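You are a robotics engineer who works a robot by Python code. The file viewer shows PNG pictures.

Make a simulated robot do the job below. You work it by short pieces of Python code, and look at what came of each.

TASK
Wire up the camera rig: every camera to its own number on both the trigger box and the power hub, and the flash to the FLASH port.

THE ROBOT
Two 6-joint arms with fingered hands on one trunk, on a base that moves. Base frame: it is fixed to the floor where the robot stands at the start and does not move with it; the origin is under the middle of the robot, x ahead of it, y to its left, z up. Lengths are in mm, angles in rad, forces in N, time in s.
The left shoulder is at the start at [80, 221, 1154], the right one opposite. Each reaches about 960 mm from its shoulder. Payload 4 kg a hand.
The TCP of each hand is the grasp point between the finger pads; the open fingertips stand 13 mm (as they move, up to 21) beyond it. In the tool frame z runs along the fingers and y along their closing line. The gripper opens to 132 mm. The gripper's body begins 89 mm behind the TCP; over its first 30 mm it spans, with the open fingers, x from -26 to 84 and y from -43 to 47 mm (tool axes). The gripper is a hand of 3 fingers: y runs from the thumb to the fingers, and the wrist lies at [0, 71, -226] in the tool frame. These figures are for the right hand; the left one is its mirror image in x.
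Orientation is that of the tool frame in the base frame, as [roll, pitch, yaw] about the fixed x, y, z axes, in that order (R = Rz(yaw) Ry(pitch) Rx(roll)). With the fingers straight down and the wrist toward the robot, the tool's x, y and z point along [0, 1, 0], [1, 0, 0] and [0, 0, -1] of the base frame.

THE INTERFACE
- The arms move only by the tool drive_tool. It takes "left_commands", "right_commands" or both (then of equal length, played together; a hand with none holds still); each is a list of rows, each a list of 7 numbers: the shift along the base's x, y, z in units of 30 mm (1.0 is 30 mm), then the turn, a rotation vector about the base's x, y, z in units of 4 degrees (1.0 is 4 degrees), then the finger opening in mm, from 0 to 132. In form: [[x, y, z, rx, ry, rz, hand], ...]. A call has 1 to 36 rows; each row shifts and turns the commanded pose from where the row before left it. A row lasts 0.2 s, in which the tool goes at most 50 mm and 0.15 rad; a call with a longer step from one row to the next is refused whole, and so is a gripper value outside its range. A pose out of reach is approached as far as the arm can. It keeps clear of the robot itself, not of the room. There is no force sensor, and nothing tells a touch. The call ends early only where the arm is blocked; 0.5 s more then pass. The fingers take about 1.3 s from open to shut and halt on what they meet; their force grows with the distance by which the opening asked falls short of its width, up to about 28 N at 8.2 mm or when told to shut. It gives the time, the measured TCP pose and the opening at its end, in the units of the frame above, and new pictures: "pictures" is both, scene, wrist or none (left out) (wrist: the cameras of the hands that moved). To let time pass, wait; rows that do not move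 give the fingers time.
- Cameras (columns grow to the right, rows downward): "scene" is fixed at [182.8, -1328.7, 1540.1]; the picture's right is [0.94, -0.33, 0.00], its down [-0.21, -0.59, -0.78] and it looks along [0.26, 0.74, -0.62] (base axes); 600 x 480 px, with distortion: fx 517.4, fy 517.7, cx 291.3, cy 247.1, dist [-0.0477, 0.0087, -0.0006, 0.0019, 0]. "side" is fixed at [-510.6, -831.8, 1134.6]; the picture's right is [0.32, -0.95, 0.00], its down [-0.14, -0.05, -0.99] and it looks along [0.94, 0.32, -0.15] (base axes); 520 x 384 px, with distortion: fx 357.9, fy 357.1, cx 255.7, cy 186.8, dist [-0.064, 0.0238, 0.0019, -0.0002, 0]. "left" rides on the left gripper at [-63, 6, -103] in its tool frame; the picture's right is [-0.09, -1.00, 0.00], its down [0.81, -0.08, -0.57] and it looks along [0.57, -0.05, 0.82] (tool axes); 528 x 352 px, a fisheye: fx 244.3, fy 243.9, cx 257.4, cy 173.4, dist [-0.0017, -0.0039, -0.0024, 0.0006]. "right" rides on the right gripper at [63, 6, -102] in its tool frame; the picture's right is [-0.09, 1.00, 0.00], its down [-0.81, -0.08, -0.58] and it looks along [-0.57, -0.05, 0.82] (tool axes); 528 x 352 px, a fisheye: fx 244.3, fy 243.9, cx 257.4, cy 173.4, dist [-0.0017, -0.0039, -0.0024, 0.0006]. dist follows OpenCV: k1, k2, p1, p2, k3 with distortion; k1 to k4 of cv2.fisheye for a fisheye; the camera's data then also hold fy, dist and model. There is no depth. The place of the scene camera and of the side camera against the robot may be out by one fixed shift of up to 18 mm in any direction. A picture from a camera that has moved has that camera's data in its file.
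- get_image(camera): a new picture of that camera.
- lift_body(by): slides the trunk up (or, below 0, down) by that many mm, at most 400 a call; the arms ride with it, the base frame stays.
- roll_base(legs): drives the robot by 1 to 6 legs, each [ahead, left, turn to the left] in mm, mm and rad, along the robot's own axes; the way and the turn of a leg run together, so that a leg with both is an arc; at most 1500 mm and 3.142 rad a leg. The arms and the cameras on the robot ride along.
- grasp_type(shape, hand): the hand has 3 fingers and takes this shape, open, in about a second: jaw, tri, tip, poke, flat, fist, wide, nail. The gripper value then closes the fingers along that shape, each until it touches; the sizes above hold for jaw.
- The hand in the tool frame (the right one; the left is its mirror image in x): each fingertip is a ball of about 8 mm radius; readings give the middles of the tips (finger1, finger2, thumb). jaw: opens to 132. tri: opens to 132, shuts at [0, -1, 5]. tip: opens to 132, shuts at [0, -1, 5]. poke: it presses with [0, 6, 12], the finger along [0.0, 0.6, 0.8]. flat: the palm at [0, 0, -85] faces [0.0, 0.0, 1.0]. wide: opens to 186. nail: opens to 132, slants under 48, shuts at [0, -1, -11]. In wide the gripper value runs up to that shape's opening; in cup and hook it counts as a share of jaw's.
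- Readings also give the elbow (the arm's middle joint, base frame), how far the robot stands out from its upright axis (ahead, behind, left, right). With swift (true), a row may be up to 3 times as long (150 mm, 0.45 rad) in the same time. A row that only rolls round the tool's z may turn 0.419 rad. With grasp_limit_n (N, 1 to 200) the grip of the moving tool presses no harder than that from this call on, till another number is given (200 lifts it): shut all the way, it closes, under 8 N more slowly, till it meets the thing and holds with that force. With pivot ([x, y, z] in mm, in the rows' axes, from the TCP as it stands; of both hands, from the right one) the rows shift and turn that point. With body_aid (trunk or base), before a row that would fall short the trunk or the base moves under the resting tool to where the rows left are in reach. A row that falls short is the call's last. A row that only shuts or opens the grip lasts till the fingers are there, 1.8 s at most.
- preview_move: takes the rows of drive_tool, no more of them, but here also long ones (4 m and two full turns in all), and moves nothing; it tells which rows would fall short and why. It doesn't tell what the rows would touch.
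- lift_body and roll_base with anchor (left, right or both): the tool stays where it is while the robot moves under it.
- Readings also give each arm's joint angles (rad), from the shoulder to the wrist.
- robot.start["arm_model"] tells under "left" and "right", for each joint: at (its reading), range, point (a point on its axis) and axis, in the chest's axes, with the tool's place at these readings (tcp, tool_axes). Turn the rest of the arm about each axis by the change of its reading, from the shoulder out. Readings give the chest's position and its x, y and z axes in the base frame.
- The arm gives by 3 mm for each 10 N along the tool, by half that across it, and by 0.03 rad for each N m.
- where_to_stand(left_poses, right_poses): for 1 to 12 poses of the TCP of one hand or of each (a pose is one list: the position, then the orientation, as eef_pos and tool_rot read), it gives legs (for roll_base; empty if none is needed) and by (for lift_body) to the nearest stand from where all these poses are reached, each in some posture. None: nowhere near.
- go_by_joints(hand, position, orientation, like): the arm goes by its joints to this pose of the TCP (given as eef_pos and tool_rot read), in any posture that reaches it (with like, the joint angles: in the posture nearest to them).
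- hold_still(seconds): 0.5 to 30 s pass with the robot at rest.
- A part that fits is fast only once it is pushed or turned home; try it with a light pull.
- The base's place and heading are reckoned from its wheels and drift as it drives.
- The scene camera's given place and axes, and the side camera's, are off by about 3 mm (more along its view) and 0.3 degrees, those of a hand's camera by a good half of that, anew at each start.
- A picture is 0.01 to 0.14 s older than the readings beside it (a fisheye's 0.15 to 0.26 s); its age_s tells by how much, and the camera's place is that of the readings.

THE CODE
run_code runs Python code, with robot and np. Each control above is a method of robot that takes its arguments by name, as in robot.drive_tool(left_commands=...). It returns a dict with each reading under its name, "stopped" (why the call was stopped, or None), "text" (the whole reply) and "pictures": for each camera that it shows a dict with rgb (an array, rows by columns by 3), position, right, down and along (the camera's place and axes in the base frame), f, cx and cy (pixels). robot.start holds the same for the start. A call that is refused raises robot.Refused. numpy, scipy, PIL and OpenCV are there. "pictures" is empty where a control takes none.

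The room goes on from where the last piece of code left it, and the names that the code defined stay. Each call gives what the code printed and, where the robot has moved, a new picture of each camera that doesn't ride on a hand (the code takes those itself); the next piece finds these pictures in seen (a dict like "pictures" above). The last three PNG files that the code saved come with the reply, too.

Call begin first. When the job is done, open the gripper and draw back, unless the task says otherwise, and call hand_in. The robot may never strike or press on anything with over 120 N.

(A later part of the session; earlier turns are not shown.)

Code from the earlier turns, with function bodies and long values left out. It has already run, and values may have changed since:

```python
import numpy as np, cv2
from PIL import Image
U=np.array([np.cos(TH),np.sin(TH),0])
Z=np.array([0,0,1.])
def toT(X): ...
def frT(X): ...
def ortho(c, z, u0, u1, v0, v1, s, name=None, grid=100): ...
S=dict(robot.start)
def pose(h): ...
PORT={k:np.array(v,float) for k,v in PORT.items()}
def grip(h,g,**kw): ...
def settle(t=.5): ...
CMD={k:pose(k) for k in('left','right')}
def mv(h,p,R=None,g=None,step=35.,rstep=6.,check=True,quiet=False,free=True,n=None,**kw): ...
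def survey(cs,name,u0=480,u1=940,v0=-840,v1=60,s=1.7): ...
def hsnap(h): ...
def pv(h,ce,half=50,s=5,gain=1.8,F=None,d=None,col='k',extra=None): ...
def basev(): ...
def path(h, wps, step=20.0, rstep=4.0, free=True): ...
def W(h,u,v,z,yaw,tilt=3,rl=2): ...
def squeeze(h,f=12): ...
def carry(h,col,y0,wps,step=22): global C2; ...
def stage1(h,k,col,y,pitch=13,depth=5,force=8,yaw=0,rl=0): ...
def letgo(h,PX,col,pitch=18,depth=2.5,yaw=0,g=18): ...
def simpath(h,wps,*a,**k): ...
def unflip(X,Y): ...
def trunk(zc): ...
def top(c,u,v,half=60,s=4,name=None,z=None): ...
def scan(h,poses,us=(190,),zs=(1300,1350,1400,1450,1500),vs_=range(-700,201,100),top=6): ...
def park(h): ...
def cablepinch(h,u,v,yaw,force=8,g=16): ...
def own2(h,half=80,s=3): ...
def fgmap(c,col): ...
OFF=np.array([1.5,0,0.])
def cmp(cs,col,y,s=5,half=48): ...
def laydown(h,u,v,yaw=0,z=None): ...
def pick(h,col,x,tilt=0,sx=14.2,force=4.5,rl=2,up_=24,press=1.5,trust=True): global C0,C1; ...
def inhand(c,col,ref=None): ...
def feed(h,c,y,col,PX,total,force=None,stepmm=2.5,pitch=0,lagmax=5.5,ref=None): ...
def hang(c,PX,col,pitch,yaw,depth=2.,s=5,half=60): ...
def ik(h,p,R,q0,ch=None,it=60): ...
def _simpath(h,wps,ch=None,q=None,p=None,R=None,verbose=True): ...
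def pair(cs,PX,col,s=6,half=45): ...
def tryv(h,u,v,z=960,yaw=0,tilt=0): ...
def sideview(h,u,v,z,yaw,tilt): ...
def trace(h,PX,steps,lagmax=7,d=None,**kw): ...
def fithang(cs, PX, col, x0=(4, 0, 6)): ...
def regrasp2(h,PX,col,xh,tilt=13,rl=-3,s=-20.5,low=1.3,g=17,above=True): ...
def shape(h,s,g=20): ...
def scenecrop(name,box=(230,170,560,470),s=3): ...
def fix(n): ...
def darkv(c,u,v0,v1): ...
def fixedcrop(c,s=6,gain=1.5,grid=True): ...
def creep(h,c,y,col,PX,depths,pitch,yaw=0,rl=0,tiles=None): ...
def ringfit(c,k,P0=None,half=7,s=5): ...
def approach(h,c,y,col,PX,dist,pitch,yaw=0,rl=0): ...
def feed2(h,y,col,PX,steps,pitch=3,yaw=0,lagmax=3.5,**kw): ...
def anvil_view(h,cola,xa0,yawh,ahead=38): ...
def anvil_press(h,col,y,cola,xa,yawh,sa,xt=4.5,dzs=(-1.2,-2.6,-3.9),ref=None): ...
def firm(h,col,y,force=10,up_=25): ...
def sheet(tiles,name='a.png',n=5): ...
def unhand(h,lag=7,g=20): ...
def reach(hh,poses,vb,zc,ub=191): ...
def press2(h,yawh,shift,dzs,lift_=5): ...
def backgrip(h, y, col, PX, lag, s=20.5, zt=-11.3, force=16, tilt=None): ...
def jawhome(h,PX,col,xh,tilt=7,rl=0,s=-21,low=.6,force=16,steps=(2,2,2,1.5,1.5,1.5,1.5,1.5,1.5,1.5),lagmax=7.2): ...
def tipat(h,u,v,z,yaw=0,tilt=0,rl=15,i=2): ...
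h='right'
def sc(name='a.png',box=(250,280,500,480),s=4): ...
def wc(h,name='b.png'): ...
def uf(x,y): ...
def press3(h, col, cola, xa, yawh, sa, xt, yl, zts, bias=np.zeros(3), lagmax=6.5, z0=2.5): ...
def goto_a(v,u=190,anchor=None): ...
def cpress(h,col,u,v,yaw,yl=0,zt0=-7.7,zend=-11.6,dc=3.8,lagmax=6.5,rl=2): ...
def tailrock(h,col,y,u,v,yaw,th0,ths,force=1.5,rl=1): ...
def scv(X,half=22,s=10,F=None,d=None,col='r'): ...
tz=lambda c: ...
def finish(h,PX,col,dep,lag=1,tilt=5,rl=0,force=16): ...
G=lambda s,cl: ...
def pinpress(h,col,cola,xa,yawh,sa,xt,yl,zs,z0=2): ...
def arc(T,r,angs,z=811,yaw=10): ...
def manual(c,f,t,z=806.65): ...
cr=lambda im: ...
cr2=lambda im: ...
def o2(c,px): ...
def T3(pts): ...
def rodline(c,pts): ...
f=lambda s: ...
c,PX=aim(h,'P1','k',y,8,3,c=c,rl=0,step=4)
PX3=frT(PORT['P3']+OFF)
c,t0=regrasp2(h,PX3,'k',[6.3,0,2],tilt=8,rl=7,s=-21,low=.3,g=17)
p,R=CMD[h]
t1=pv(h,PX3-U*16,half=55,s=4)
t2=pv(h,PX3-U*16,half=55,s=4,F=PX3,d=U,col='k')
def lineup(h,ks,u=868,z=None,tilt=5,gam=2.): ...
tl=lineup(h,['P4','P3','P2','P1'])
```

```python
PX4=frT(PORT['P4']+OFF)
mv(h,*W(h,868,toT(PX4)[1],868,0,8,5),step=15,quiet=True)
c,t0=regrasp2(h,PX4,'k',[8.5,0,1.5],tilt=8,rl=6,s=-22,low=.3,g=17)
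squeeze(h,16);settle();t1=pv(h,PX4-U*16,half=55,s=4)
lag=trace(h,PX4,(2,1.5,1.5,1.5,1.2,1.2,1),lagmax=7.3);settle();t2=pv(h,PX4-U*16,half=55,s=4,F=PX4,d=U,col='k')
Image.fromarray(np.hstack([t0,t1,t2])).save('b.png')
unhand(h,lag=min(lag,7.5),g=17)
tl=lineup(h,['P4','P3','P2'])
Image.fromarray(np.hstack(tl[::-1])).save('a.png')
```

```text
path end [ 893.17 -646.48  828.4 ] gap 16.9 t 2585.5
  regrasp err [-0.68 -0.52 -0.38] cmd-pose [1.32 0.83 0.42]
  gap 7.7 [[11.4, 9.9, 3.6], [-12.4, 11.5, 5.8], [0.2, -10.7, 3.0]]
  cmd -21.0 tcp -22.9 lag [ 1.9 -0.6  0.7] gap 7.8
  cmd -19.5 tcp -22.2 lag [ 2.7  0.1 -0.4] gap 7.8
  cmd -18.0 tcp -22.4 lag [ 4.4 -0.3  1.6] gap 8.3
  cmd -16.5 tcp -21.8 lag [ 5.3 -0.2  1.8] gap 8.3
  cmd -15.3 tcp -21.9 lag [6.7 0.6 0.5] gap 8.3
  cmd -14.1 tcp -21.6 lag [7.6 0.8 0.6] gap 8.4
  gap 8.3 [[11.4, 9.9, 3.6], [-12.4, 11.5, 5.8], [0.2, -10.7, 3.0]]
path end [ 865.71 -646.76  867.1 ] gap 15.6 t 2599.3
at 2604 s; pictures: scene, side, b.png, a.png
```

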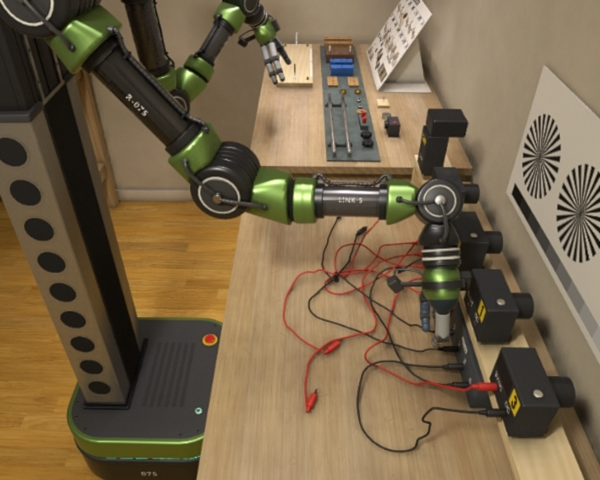

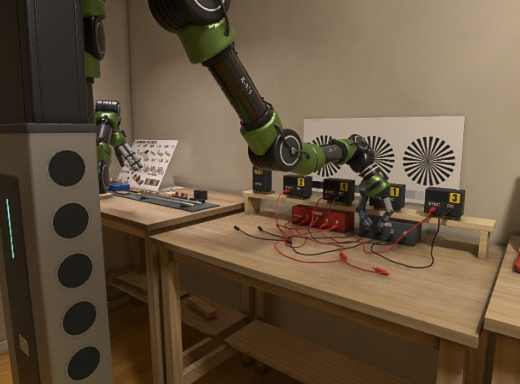

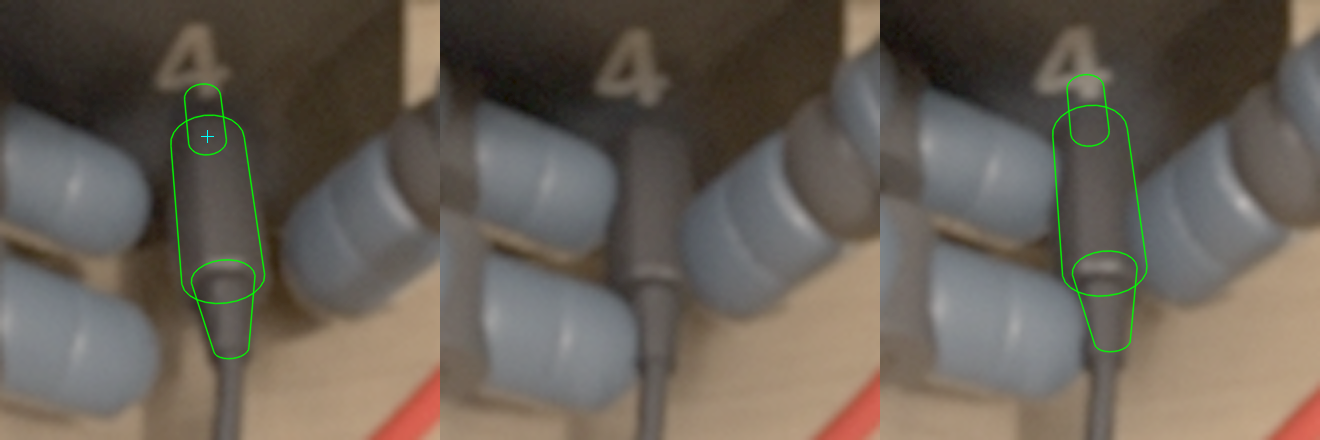

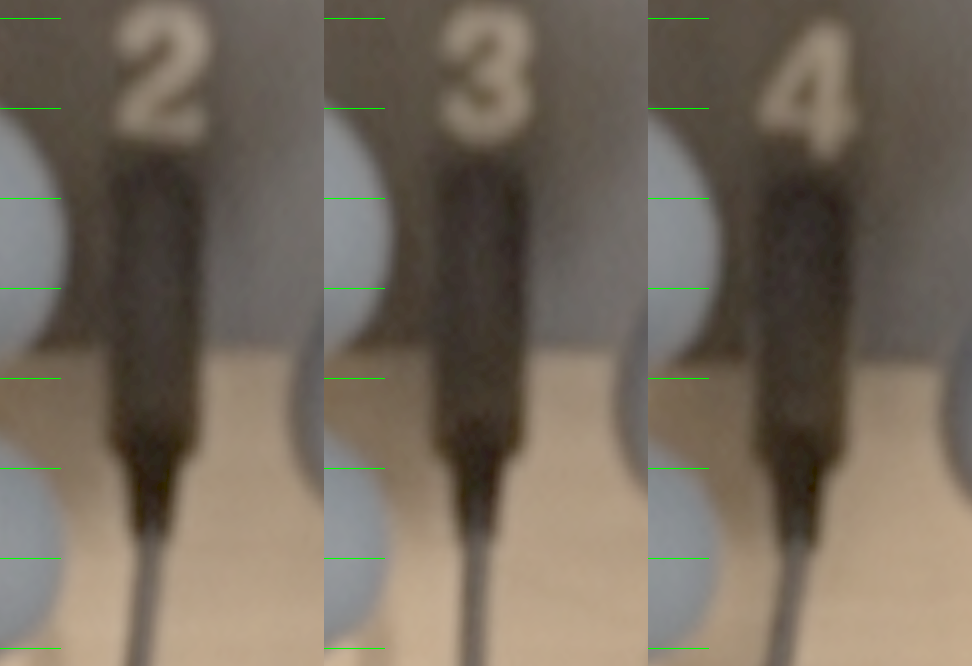

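```python
mv(h,*W(h,740,-560,900,0,3,0),step=20,quiet=True)
shape(h,'nail',132)
cs=[]
for (u,v,yw) in [(720,-570,0),(720,-400,5),(720,-260,15),(740,-150,20)]:
    mv(h,*W(h,u,v,935,yw,0,0),quiet=True);settle();cs.append(hsnap(h))
survey(cs,'a.png',540,920,-740,-20,s=2.1);
Image.fromarray(top(cs[2],700,-300,half=80,s=6)).save('b.png')
```

```text
Traceback (most recent call last):
  File "code413", line 5, in <module>
    mv(h,*W(h,u,v,935,yw,0,0),quiet=True);settle();cs.append(hsnap(h))
    ~~^^^^^^^^^^^^^^^^^^^^^^^^^^^^^^^^^^^
  File "code26", line 12, in mv
    if e>0.01: raise Exception('unreachable %s margin %.2f err %.3f q %s'%(h,w,e,q[JI]))
               ^^^^^^^^^^^^^^^^^^^^^^^^^^^^^^^^^^^^^^^^^^^^^^^^^^^^^^^^^^^^^^^^^^^^^^^^^
Exception: unreachable right margin 0.00 err 0.016 q [-0.46  0.31  1.68 -0.77 -2.01 -1.7 ]
at 2612 s; pictures: scene, side
```

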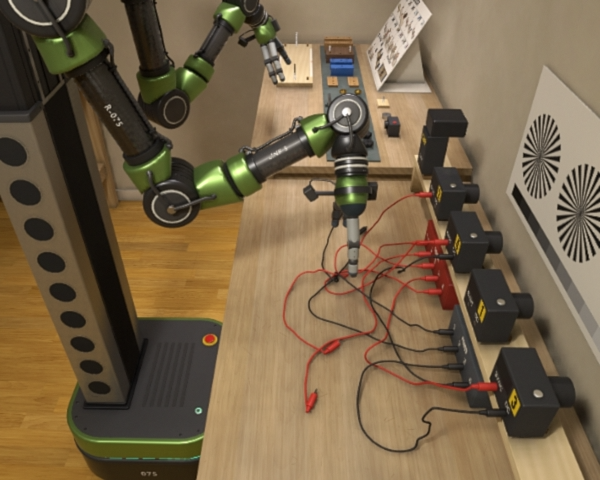

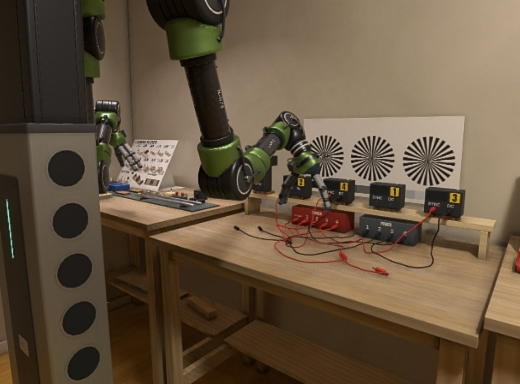

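```python
for (u,v,z,yw) in [(700,-300,890,35),(740,-170,910,50)]:
    mv(h,*W(h,u,v,z,yw,0,0),quiet=True);settle();cs.append(hsnap(h))
survey(cs,'a.png',540,920,-740,-20,s=2.1);
Image.fromarray(top(cs[2],690,-320,half=80,s=6)).save('b.png')
```

```text
at 2616 s; pictures: scene, side, a.png, b.png
```

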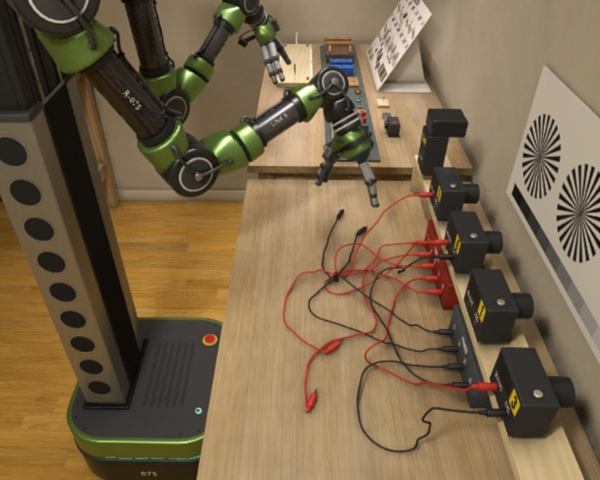

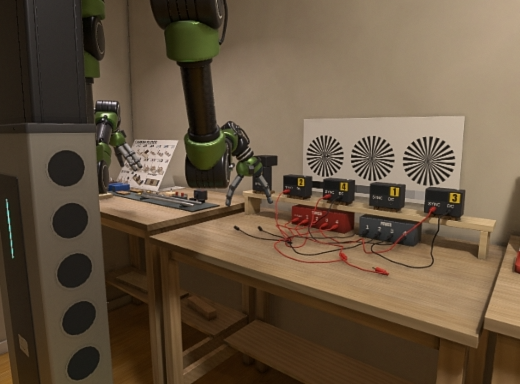

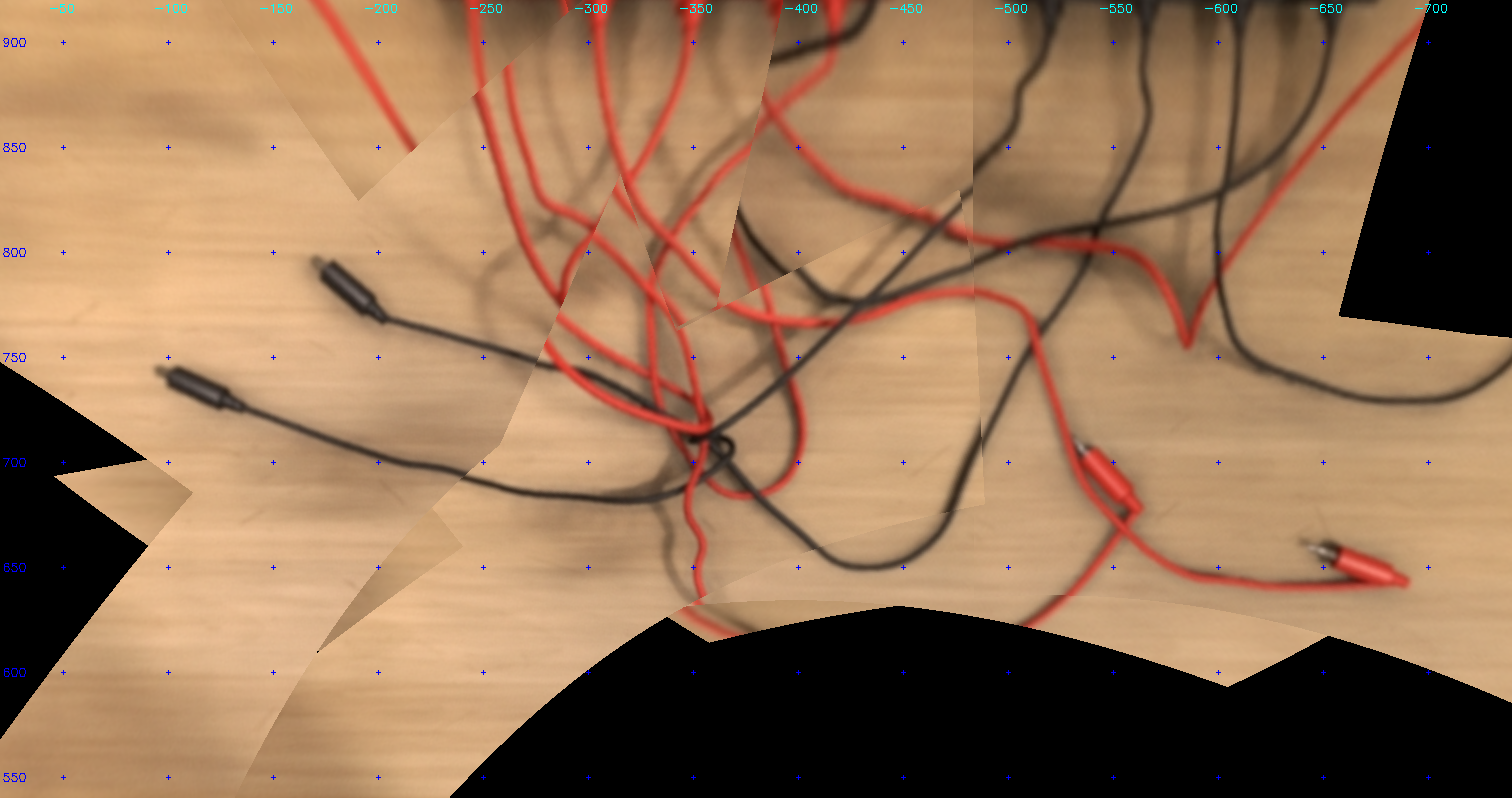

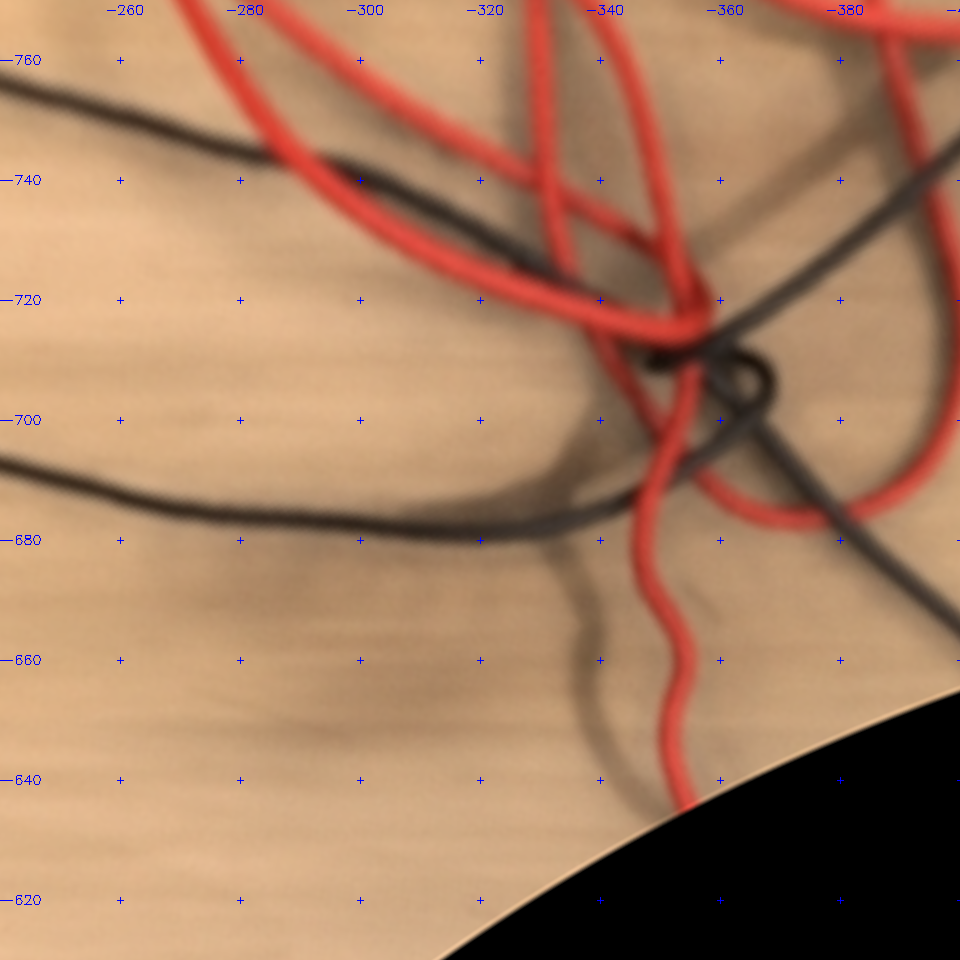

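```python
for vb in(-191,-230,-150):
    print(vb,reach('left',[(690,-250,799,-103,0,1),(684,-285,799,-94,0,1),(690,-250,799,-90,0,1),(690,-250,860,-90,0,1)],vb,1400),
      reach('right',[(680,-470,799,-25,0,1),(665,-590,835,-25,0,1),(740,-700,835,-25,0,1),(740,-700,835,0,0,1),(662,-408,799,47,0,1)],vb,1400))
print(S['left_shape'],S['left_finger_gap'],toT(pose('left')[0]))
```

```text
-191 [0.35, 0.62, 0.62, 0.54] [0.1, 0.19, 0.4, 0.63, 0.74]
-230 [0.26, 0.54, 0.54, 0.47] [0.05, 0.13, 0.34, 0.57, 0.69]
-150 [0.44, 0.7, 0.7, 0.62] [0.16, 0.25, 0.47, 0.7, 0.7]
nail 131.9 [ 582.07  307.67 1019.7 ]
at 2616 s; pictures: none, as the robot has not moved
```

```python
path('right',[W('right',700,-330,930,30,0,1),W('right',690,-480,900,0,0,1)],step=30)
grip('right',16,grasp_limit_n=200)
mv('right',*W('right',682,-472,835,-22,0,1),quiet=True)
grip('left',16,grasp_limit_n=200)
path('left',[W('left',640,60,990,-40,3,1),W('left',670,-130,920,-80,0,1),W('left',690,-245,835,-97,0,1)],step=30,rstep=6);settle()
cl=wc('left','b.png');c=hsnap('right')
Image.fromarray(np.hstack([top(cl,690,-270,half=70,s=5,z=803),top(c,690,-460,half=70,s=5,z=803)])).save('a.png')
```

```text
path end [ 688.93 -480.85  900.1 ] gap 131.4 t 2619.4
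path end [ 690.98 -246.12  835.  ] gap 15.5 t 2630.8
at 2631 s; pictures: scene, side, b.png, a.png
```

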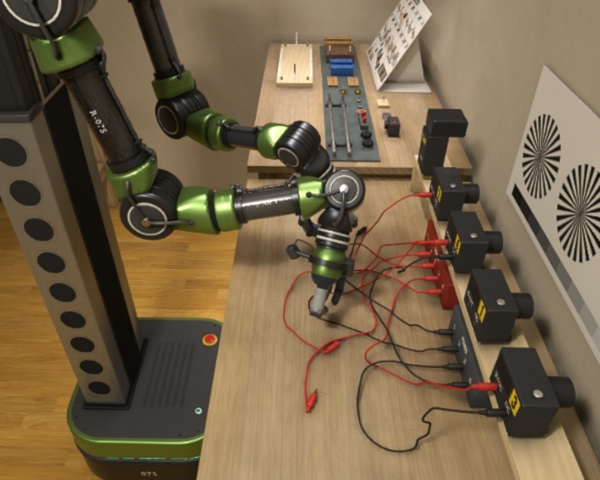

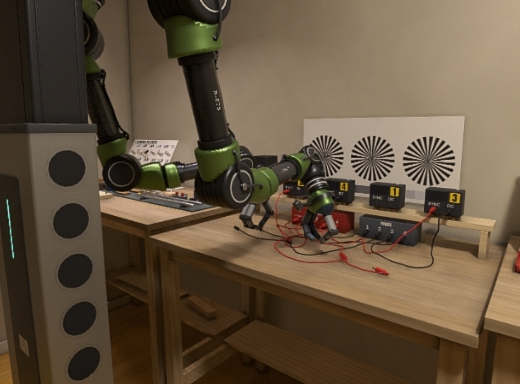

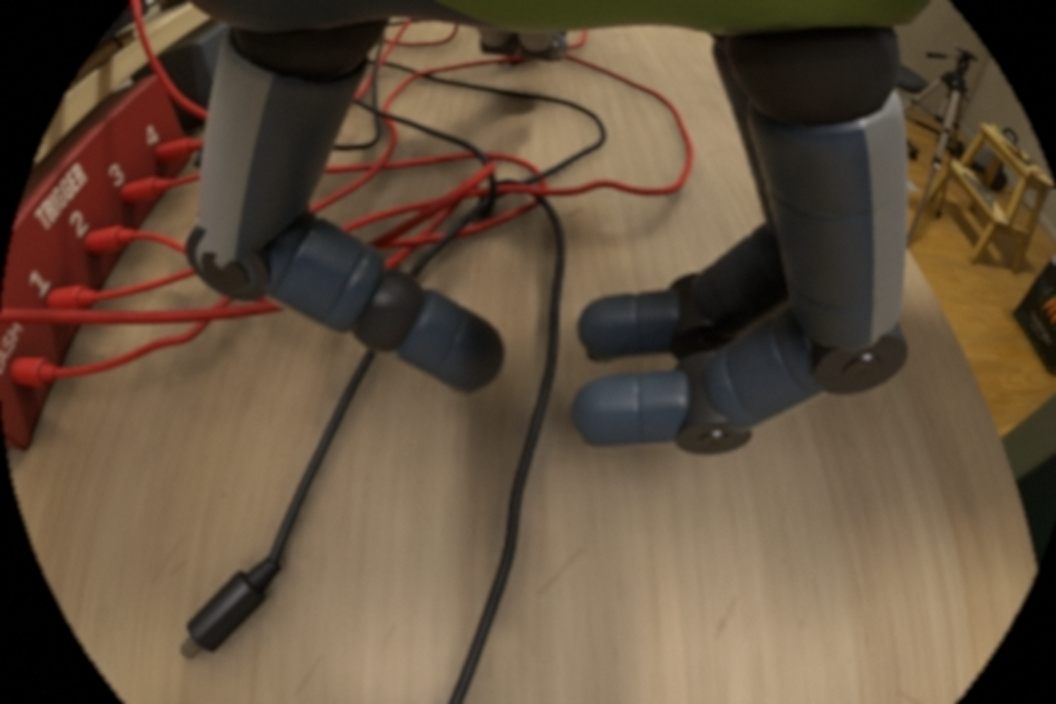

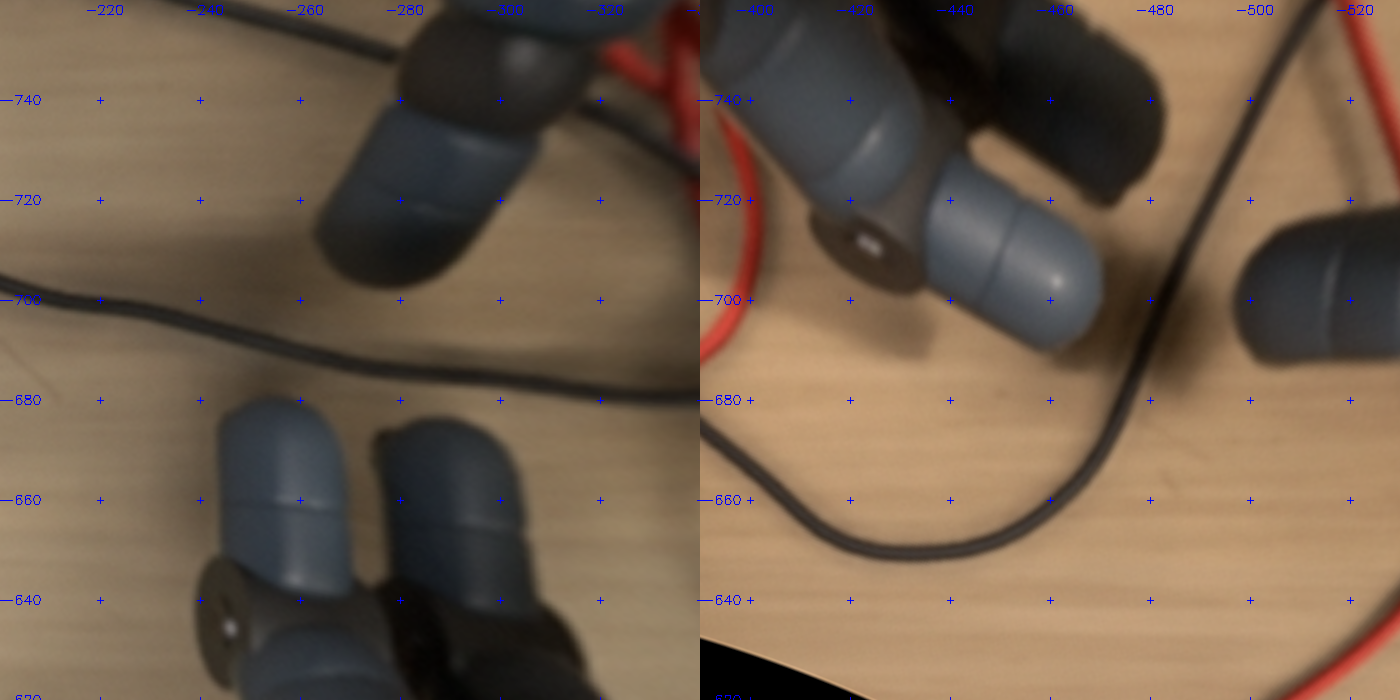

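```python
cablepinch('left',692.5,-250,-101,force=6);settle();print(S['left_finger_gap'])
cablepinch('right',686,-477,-22,force=6);settle();print(S['right_finger_gap'])
for hh in('left','right'):
    p,R=CMD[hh];mv(hh,p+Z*12,R,step=4,quiet=True)
settle();cl=wc('left','b.png');c=wc('right','a.png')
```

```text
left at [ 690.78 -250.15  799.7 ] err [-0.86 -0.32  1.51] [-0.2  -0.13  0.13] gap 15.5 t 2633.1
0.0
right at [ 685.9  -477.61  798.8 ] err [-0.43 -1.42  0.61] [ 0.06 -0.02 -0.  ] gap 15.9 t 2637.5
0.0
at 2642 s; pictures: scene, side, b.png, a.png
```

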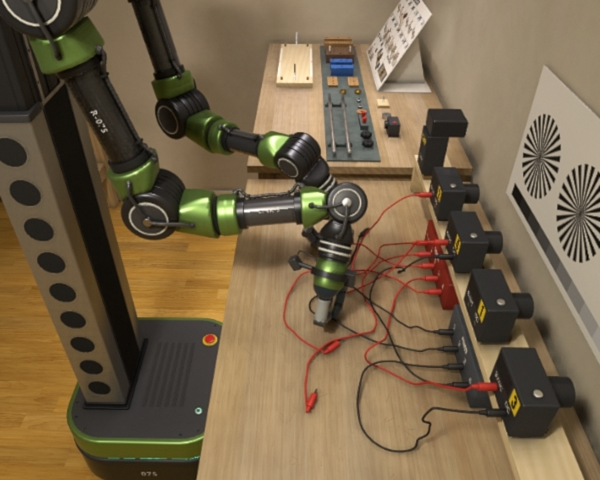

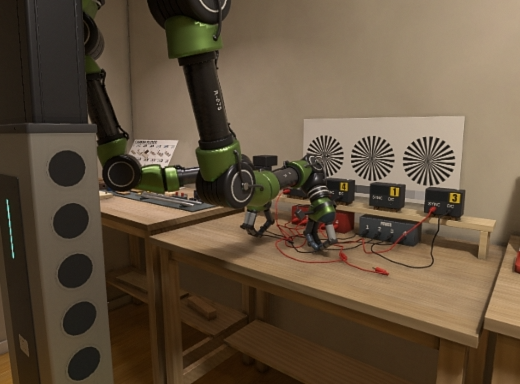

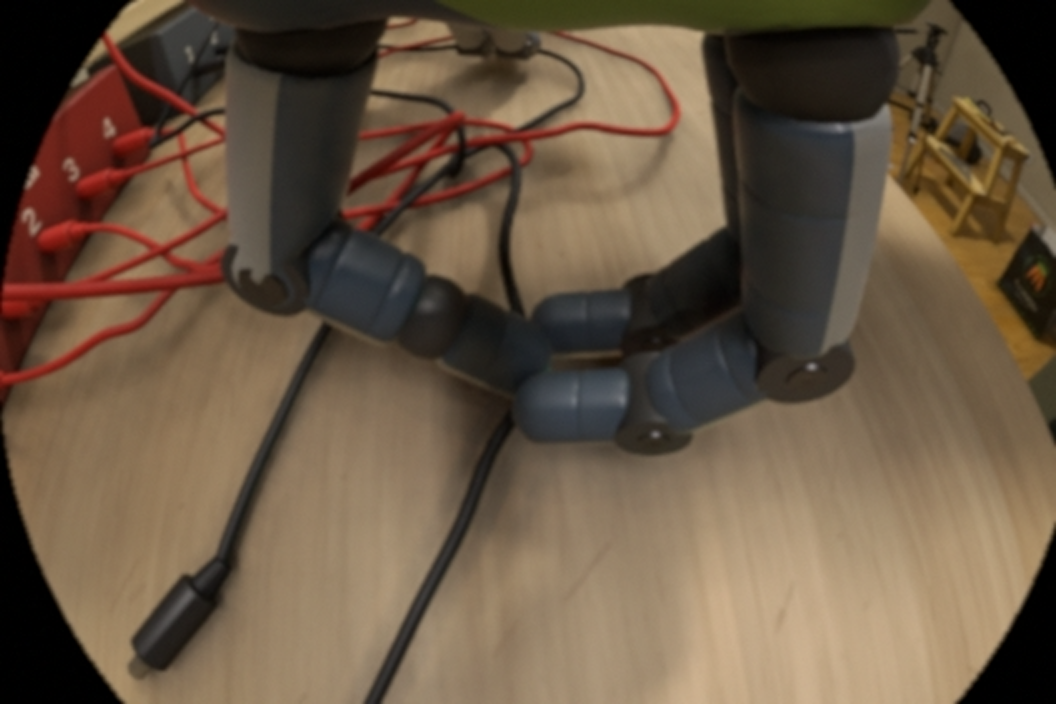

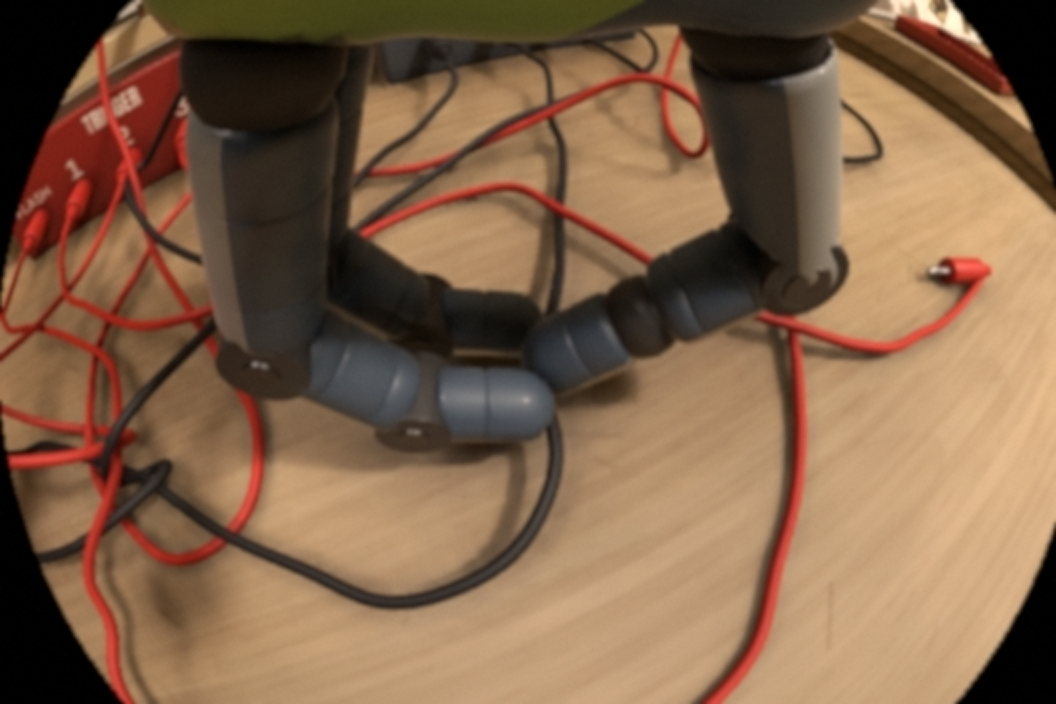

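```python
ims=[]
for (u,v,z) in [(665,-530,822),(670,-585,828)]:
    mv('right',*W('right',u,v,z,-20,0,1),step=7,quiet=True);settle();cl=hsnap('left');ims.append(cv2.resize(cl['rgb'][::-1,::-1][:,40:400],None,fx=2.4,fy=2.4,interpolation=cv2.INTER_CUBIC))
Image.fromarray(np.hstack(ims)).save('b.png');c=wc('right','a.png')
```

```text
at 2651 s; pictures: scene, side, b.png, a.png
```

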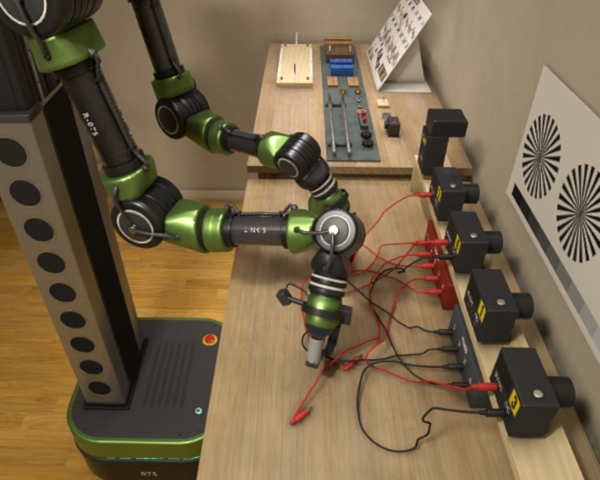

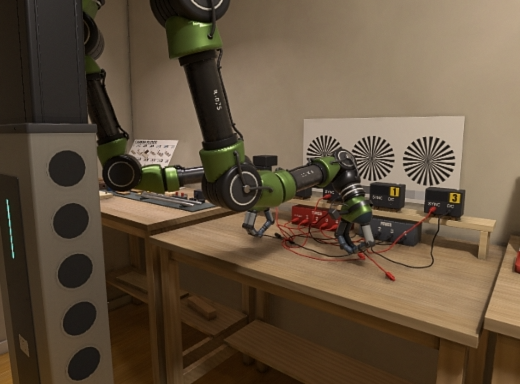

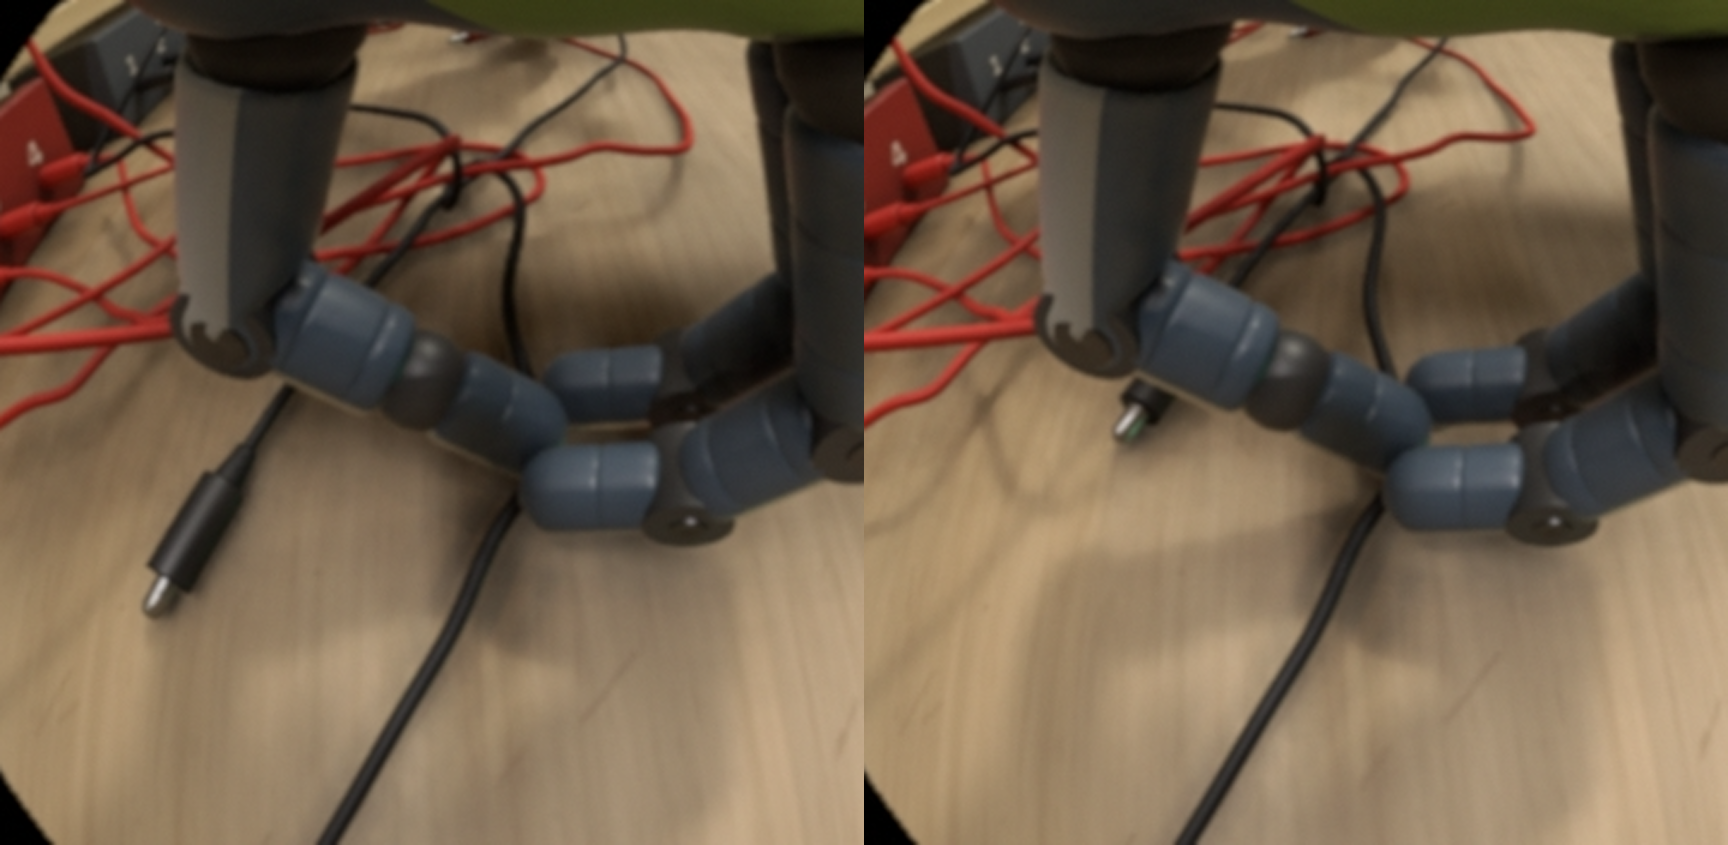

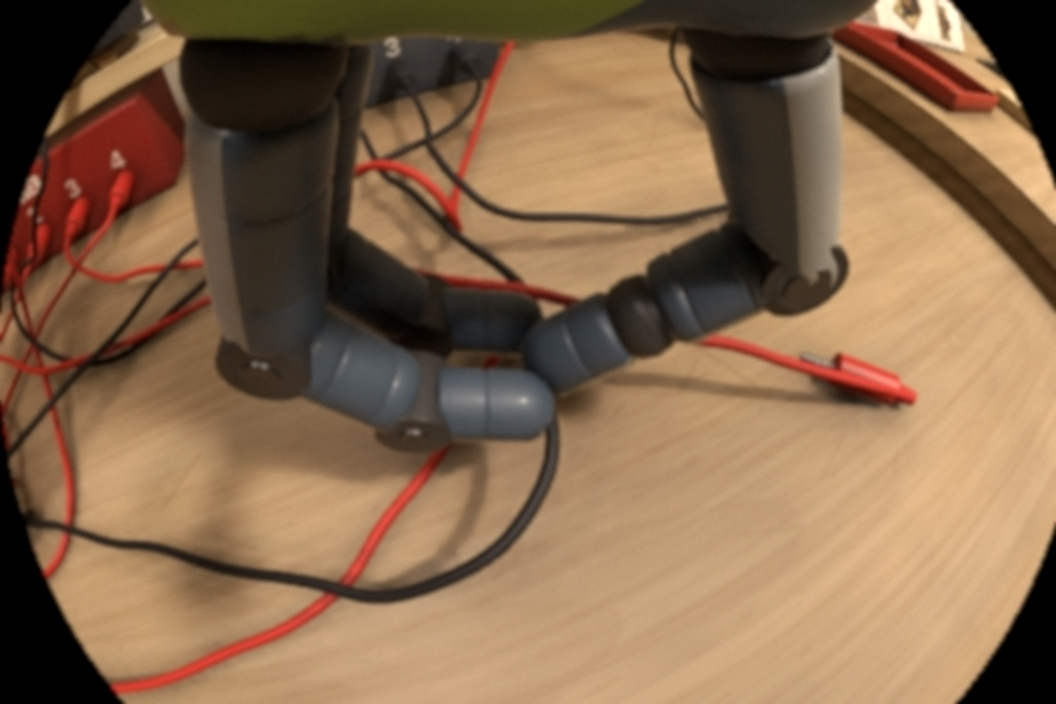

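```python
mv('right',*W('right',683,-622,822,-15,0,1),step=7,quiet=True)
mv('right',*W('right',683,-622,812,-15,0,1),step=7,quiet=True)
grip('right',16,grasp_limit_n=200)
mv('right',*W('right',678,-622,850,-15,0,1),step=10,quiet=True)
mv('right',*W('right',660,-470,860,30,0,1),quiet=True,step=20);settle()
c=wc('right','b.png');cl=hsnap('left')
Image.fromarray(np.hstack([top(c,670,-450,half=100,s=4,z=803),cv2.resize(cl['rgb'][::-1,::-1][:320,40:400],None,fx=2.5,fy=2.5,interpolation=cv2.INTER_CUBIC)])).save('a.png')
```

```text
at 2661 s; pictures: scene, side, b.png, a.png
```

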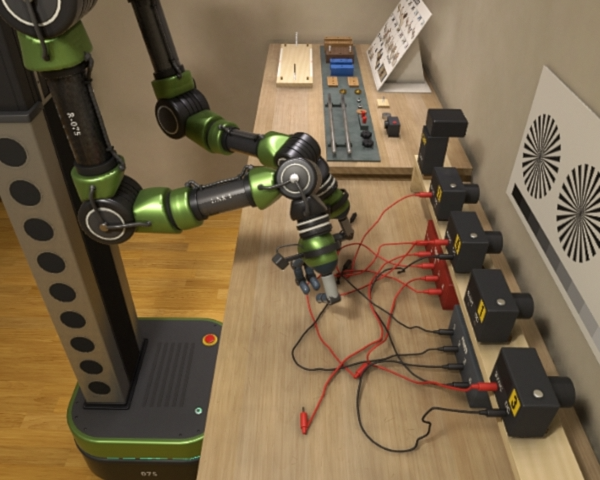

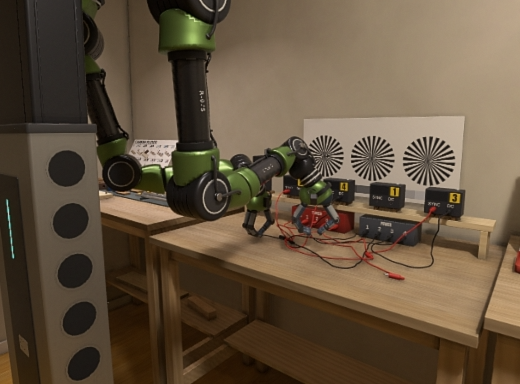

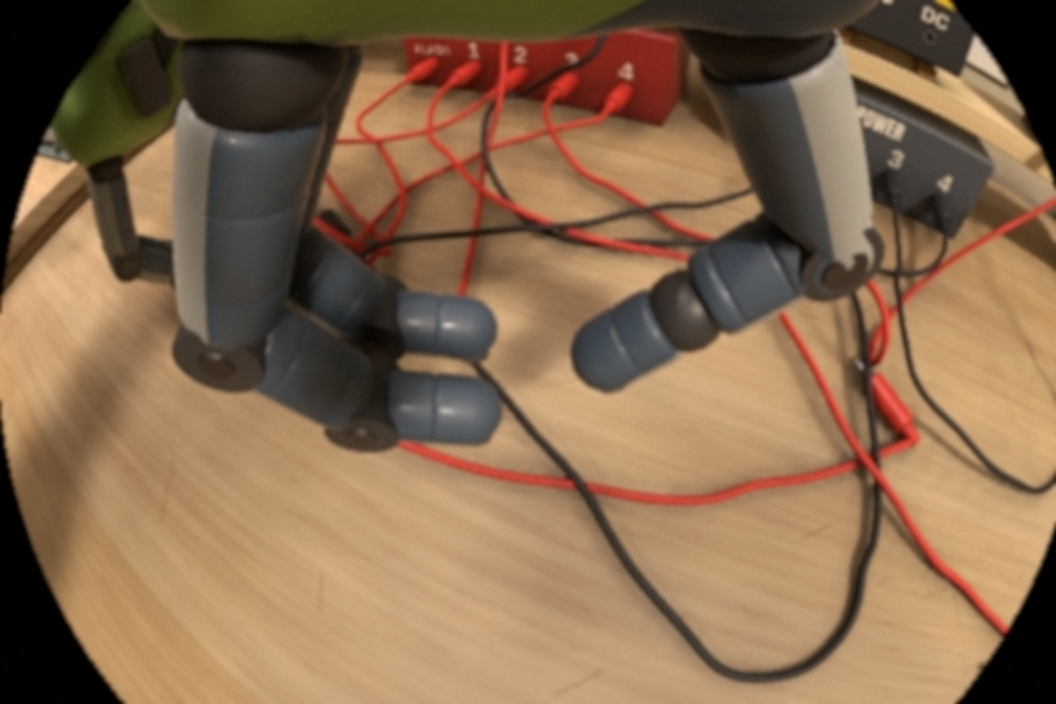

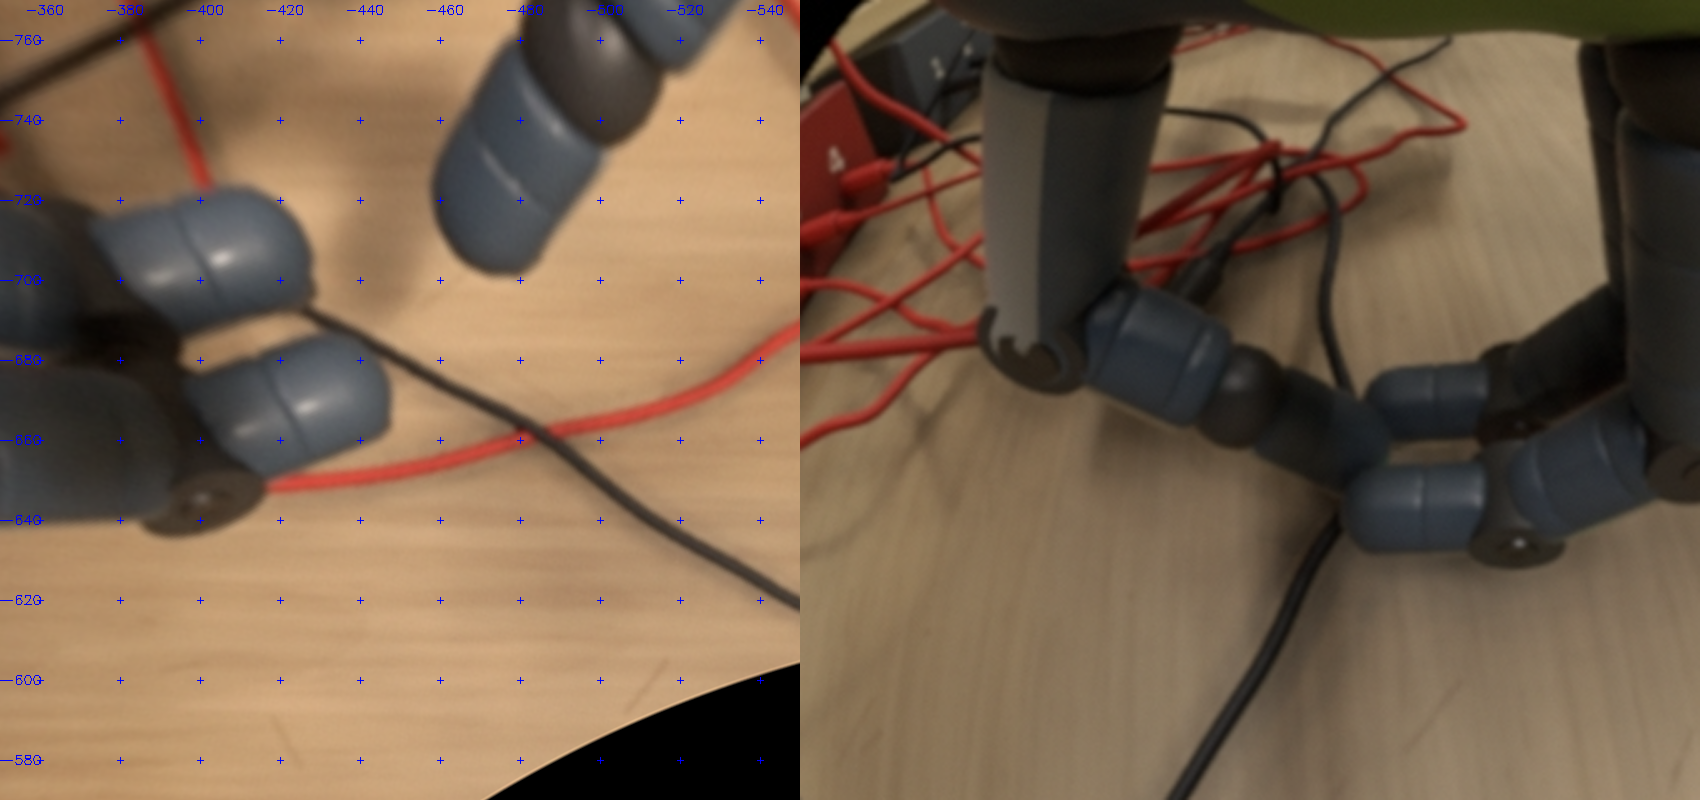

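```python
print(reach('right',[(626,-532,799,59,0,1),(600,-640,815,45,0,1)],basev(),1400))
mv('right',*W('right',626,-532,830,59,0,1),quiet=True,step=15);settle();c=hsnap('right')
Image.fromarray(top(c,630,-530,half=60,s=5,z=803)).save('a.png')
```

```text
[0.16, 0.1]
at 2663 s; pictures: scene, side, a.png
```

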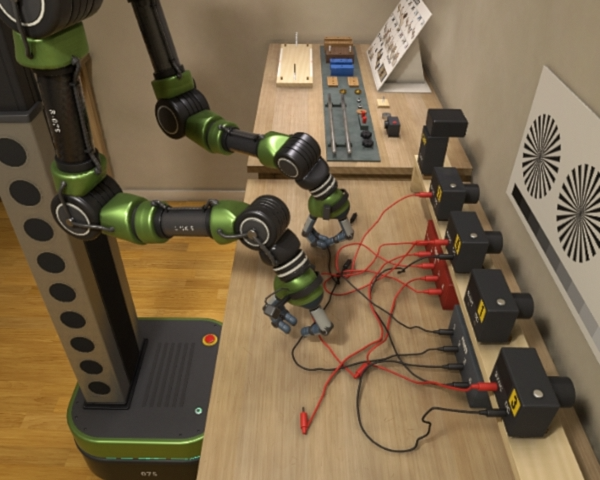

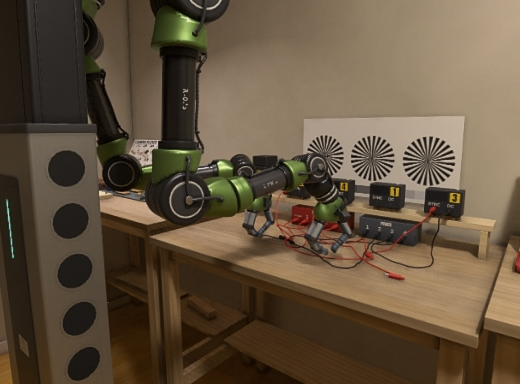

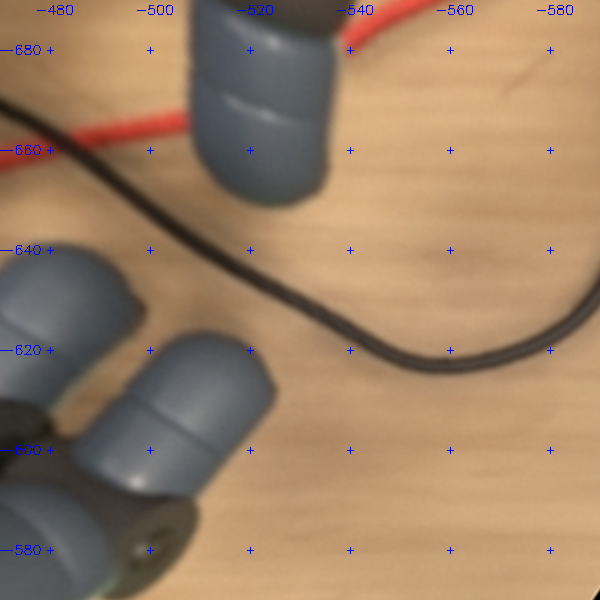

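```python
cablepinch('right',630.5,-527,60,force=6);settle()
ims=[]
for (u,v,z,yw) in [(624,-550,810,58),(619,-570,812,54),(615,-590,812,50)]:
    mv('right',*W('right',u,v,z,yw,0,1),step=4,quiet=True);settle();cl=hsnap('left');ims.append(cv2.resize(cl['rgb'][::-1,::-1][:170,150:310],None,fx=3.6,fy=3.6,interpolation=cv2.INTER_CUBIC))
Image.fromarray(np.hstack(ims)).save('b.png');c=wc('right','a.png')
```

```text
right at [ 630.96 -525.29  799.  ] err [1.22 1.27 0.81] [-0.09 -0.27  0.17] gap 15.7 t 2665.1
at 2674 s; pictures: scene, side, b.png, a.png
```

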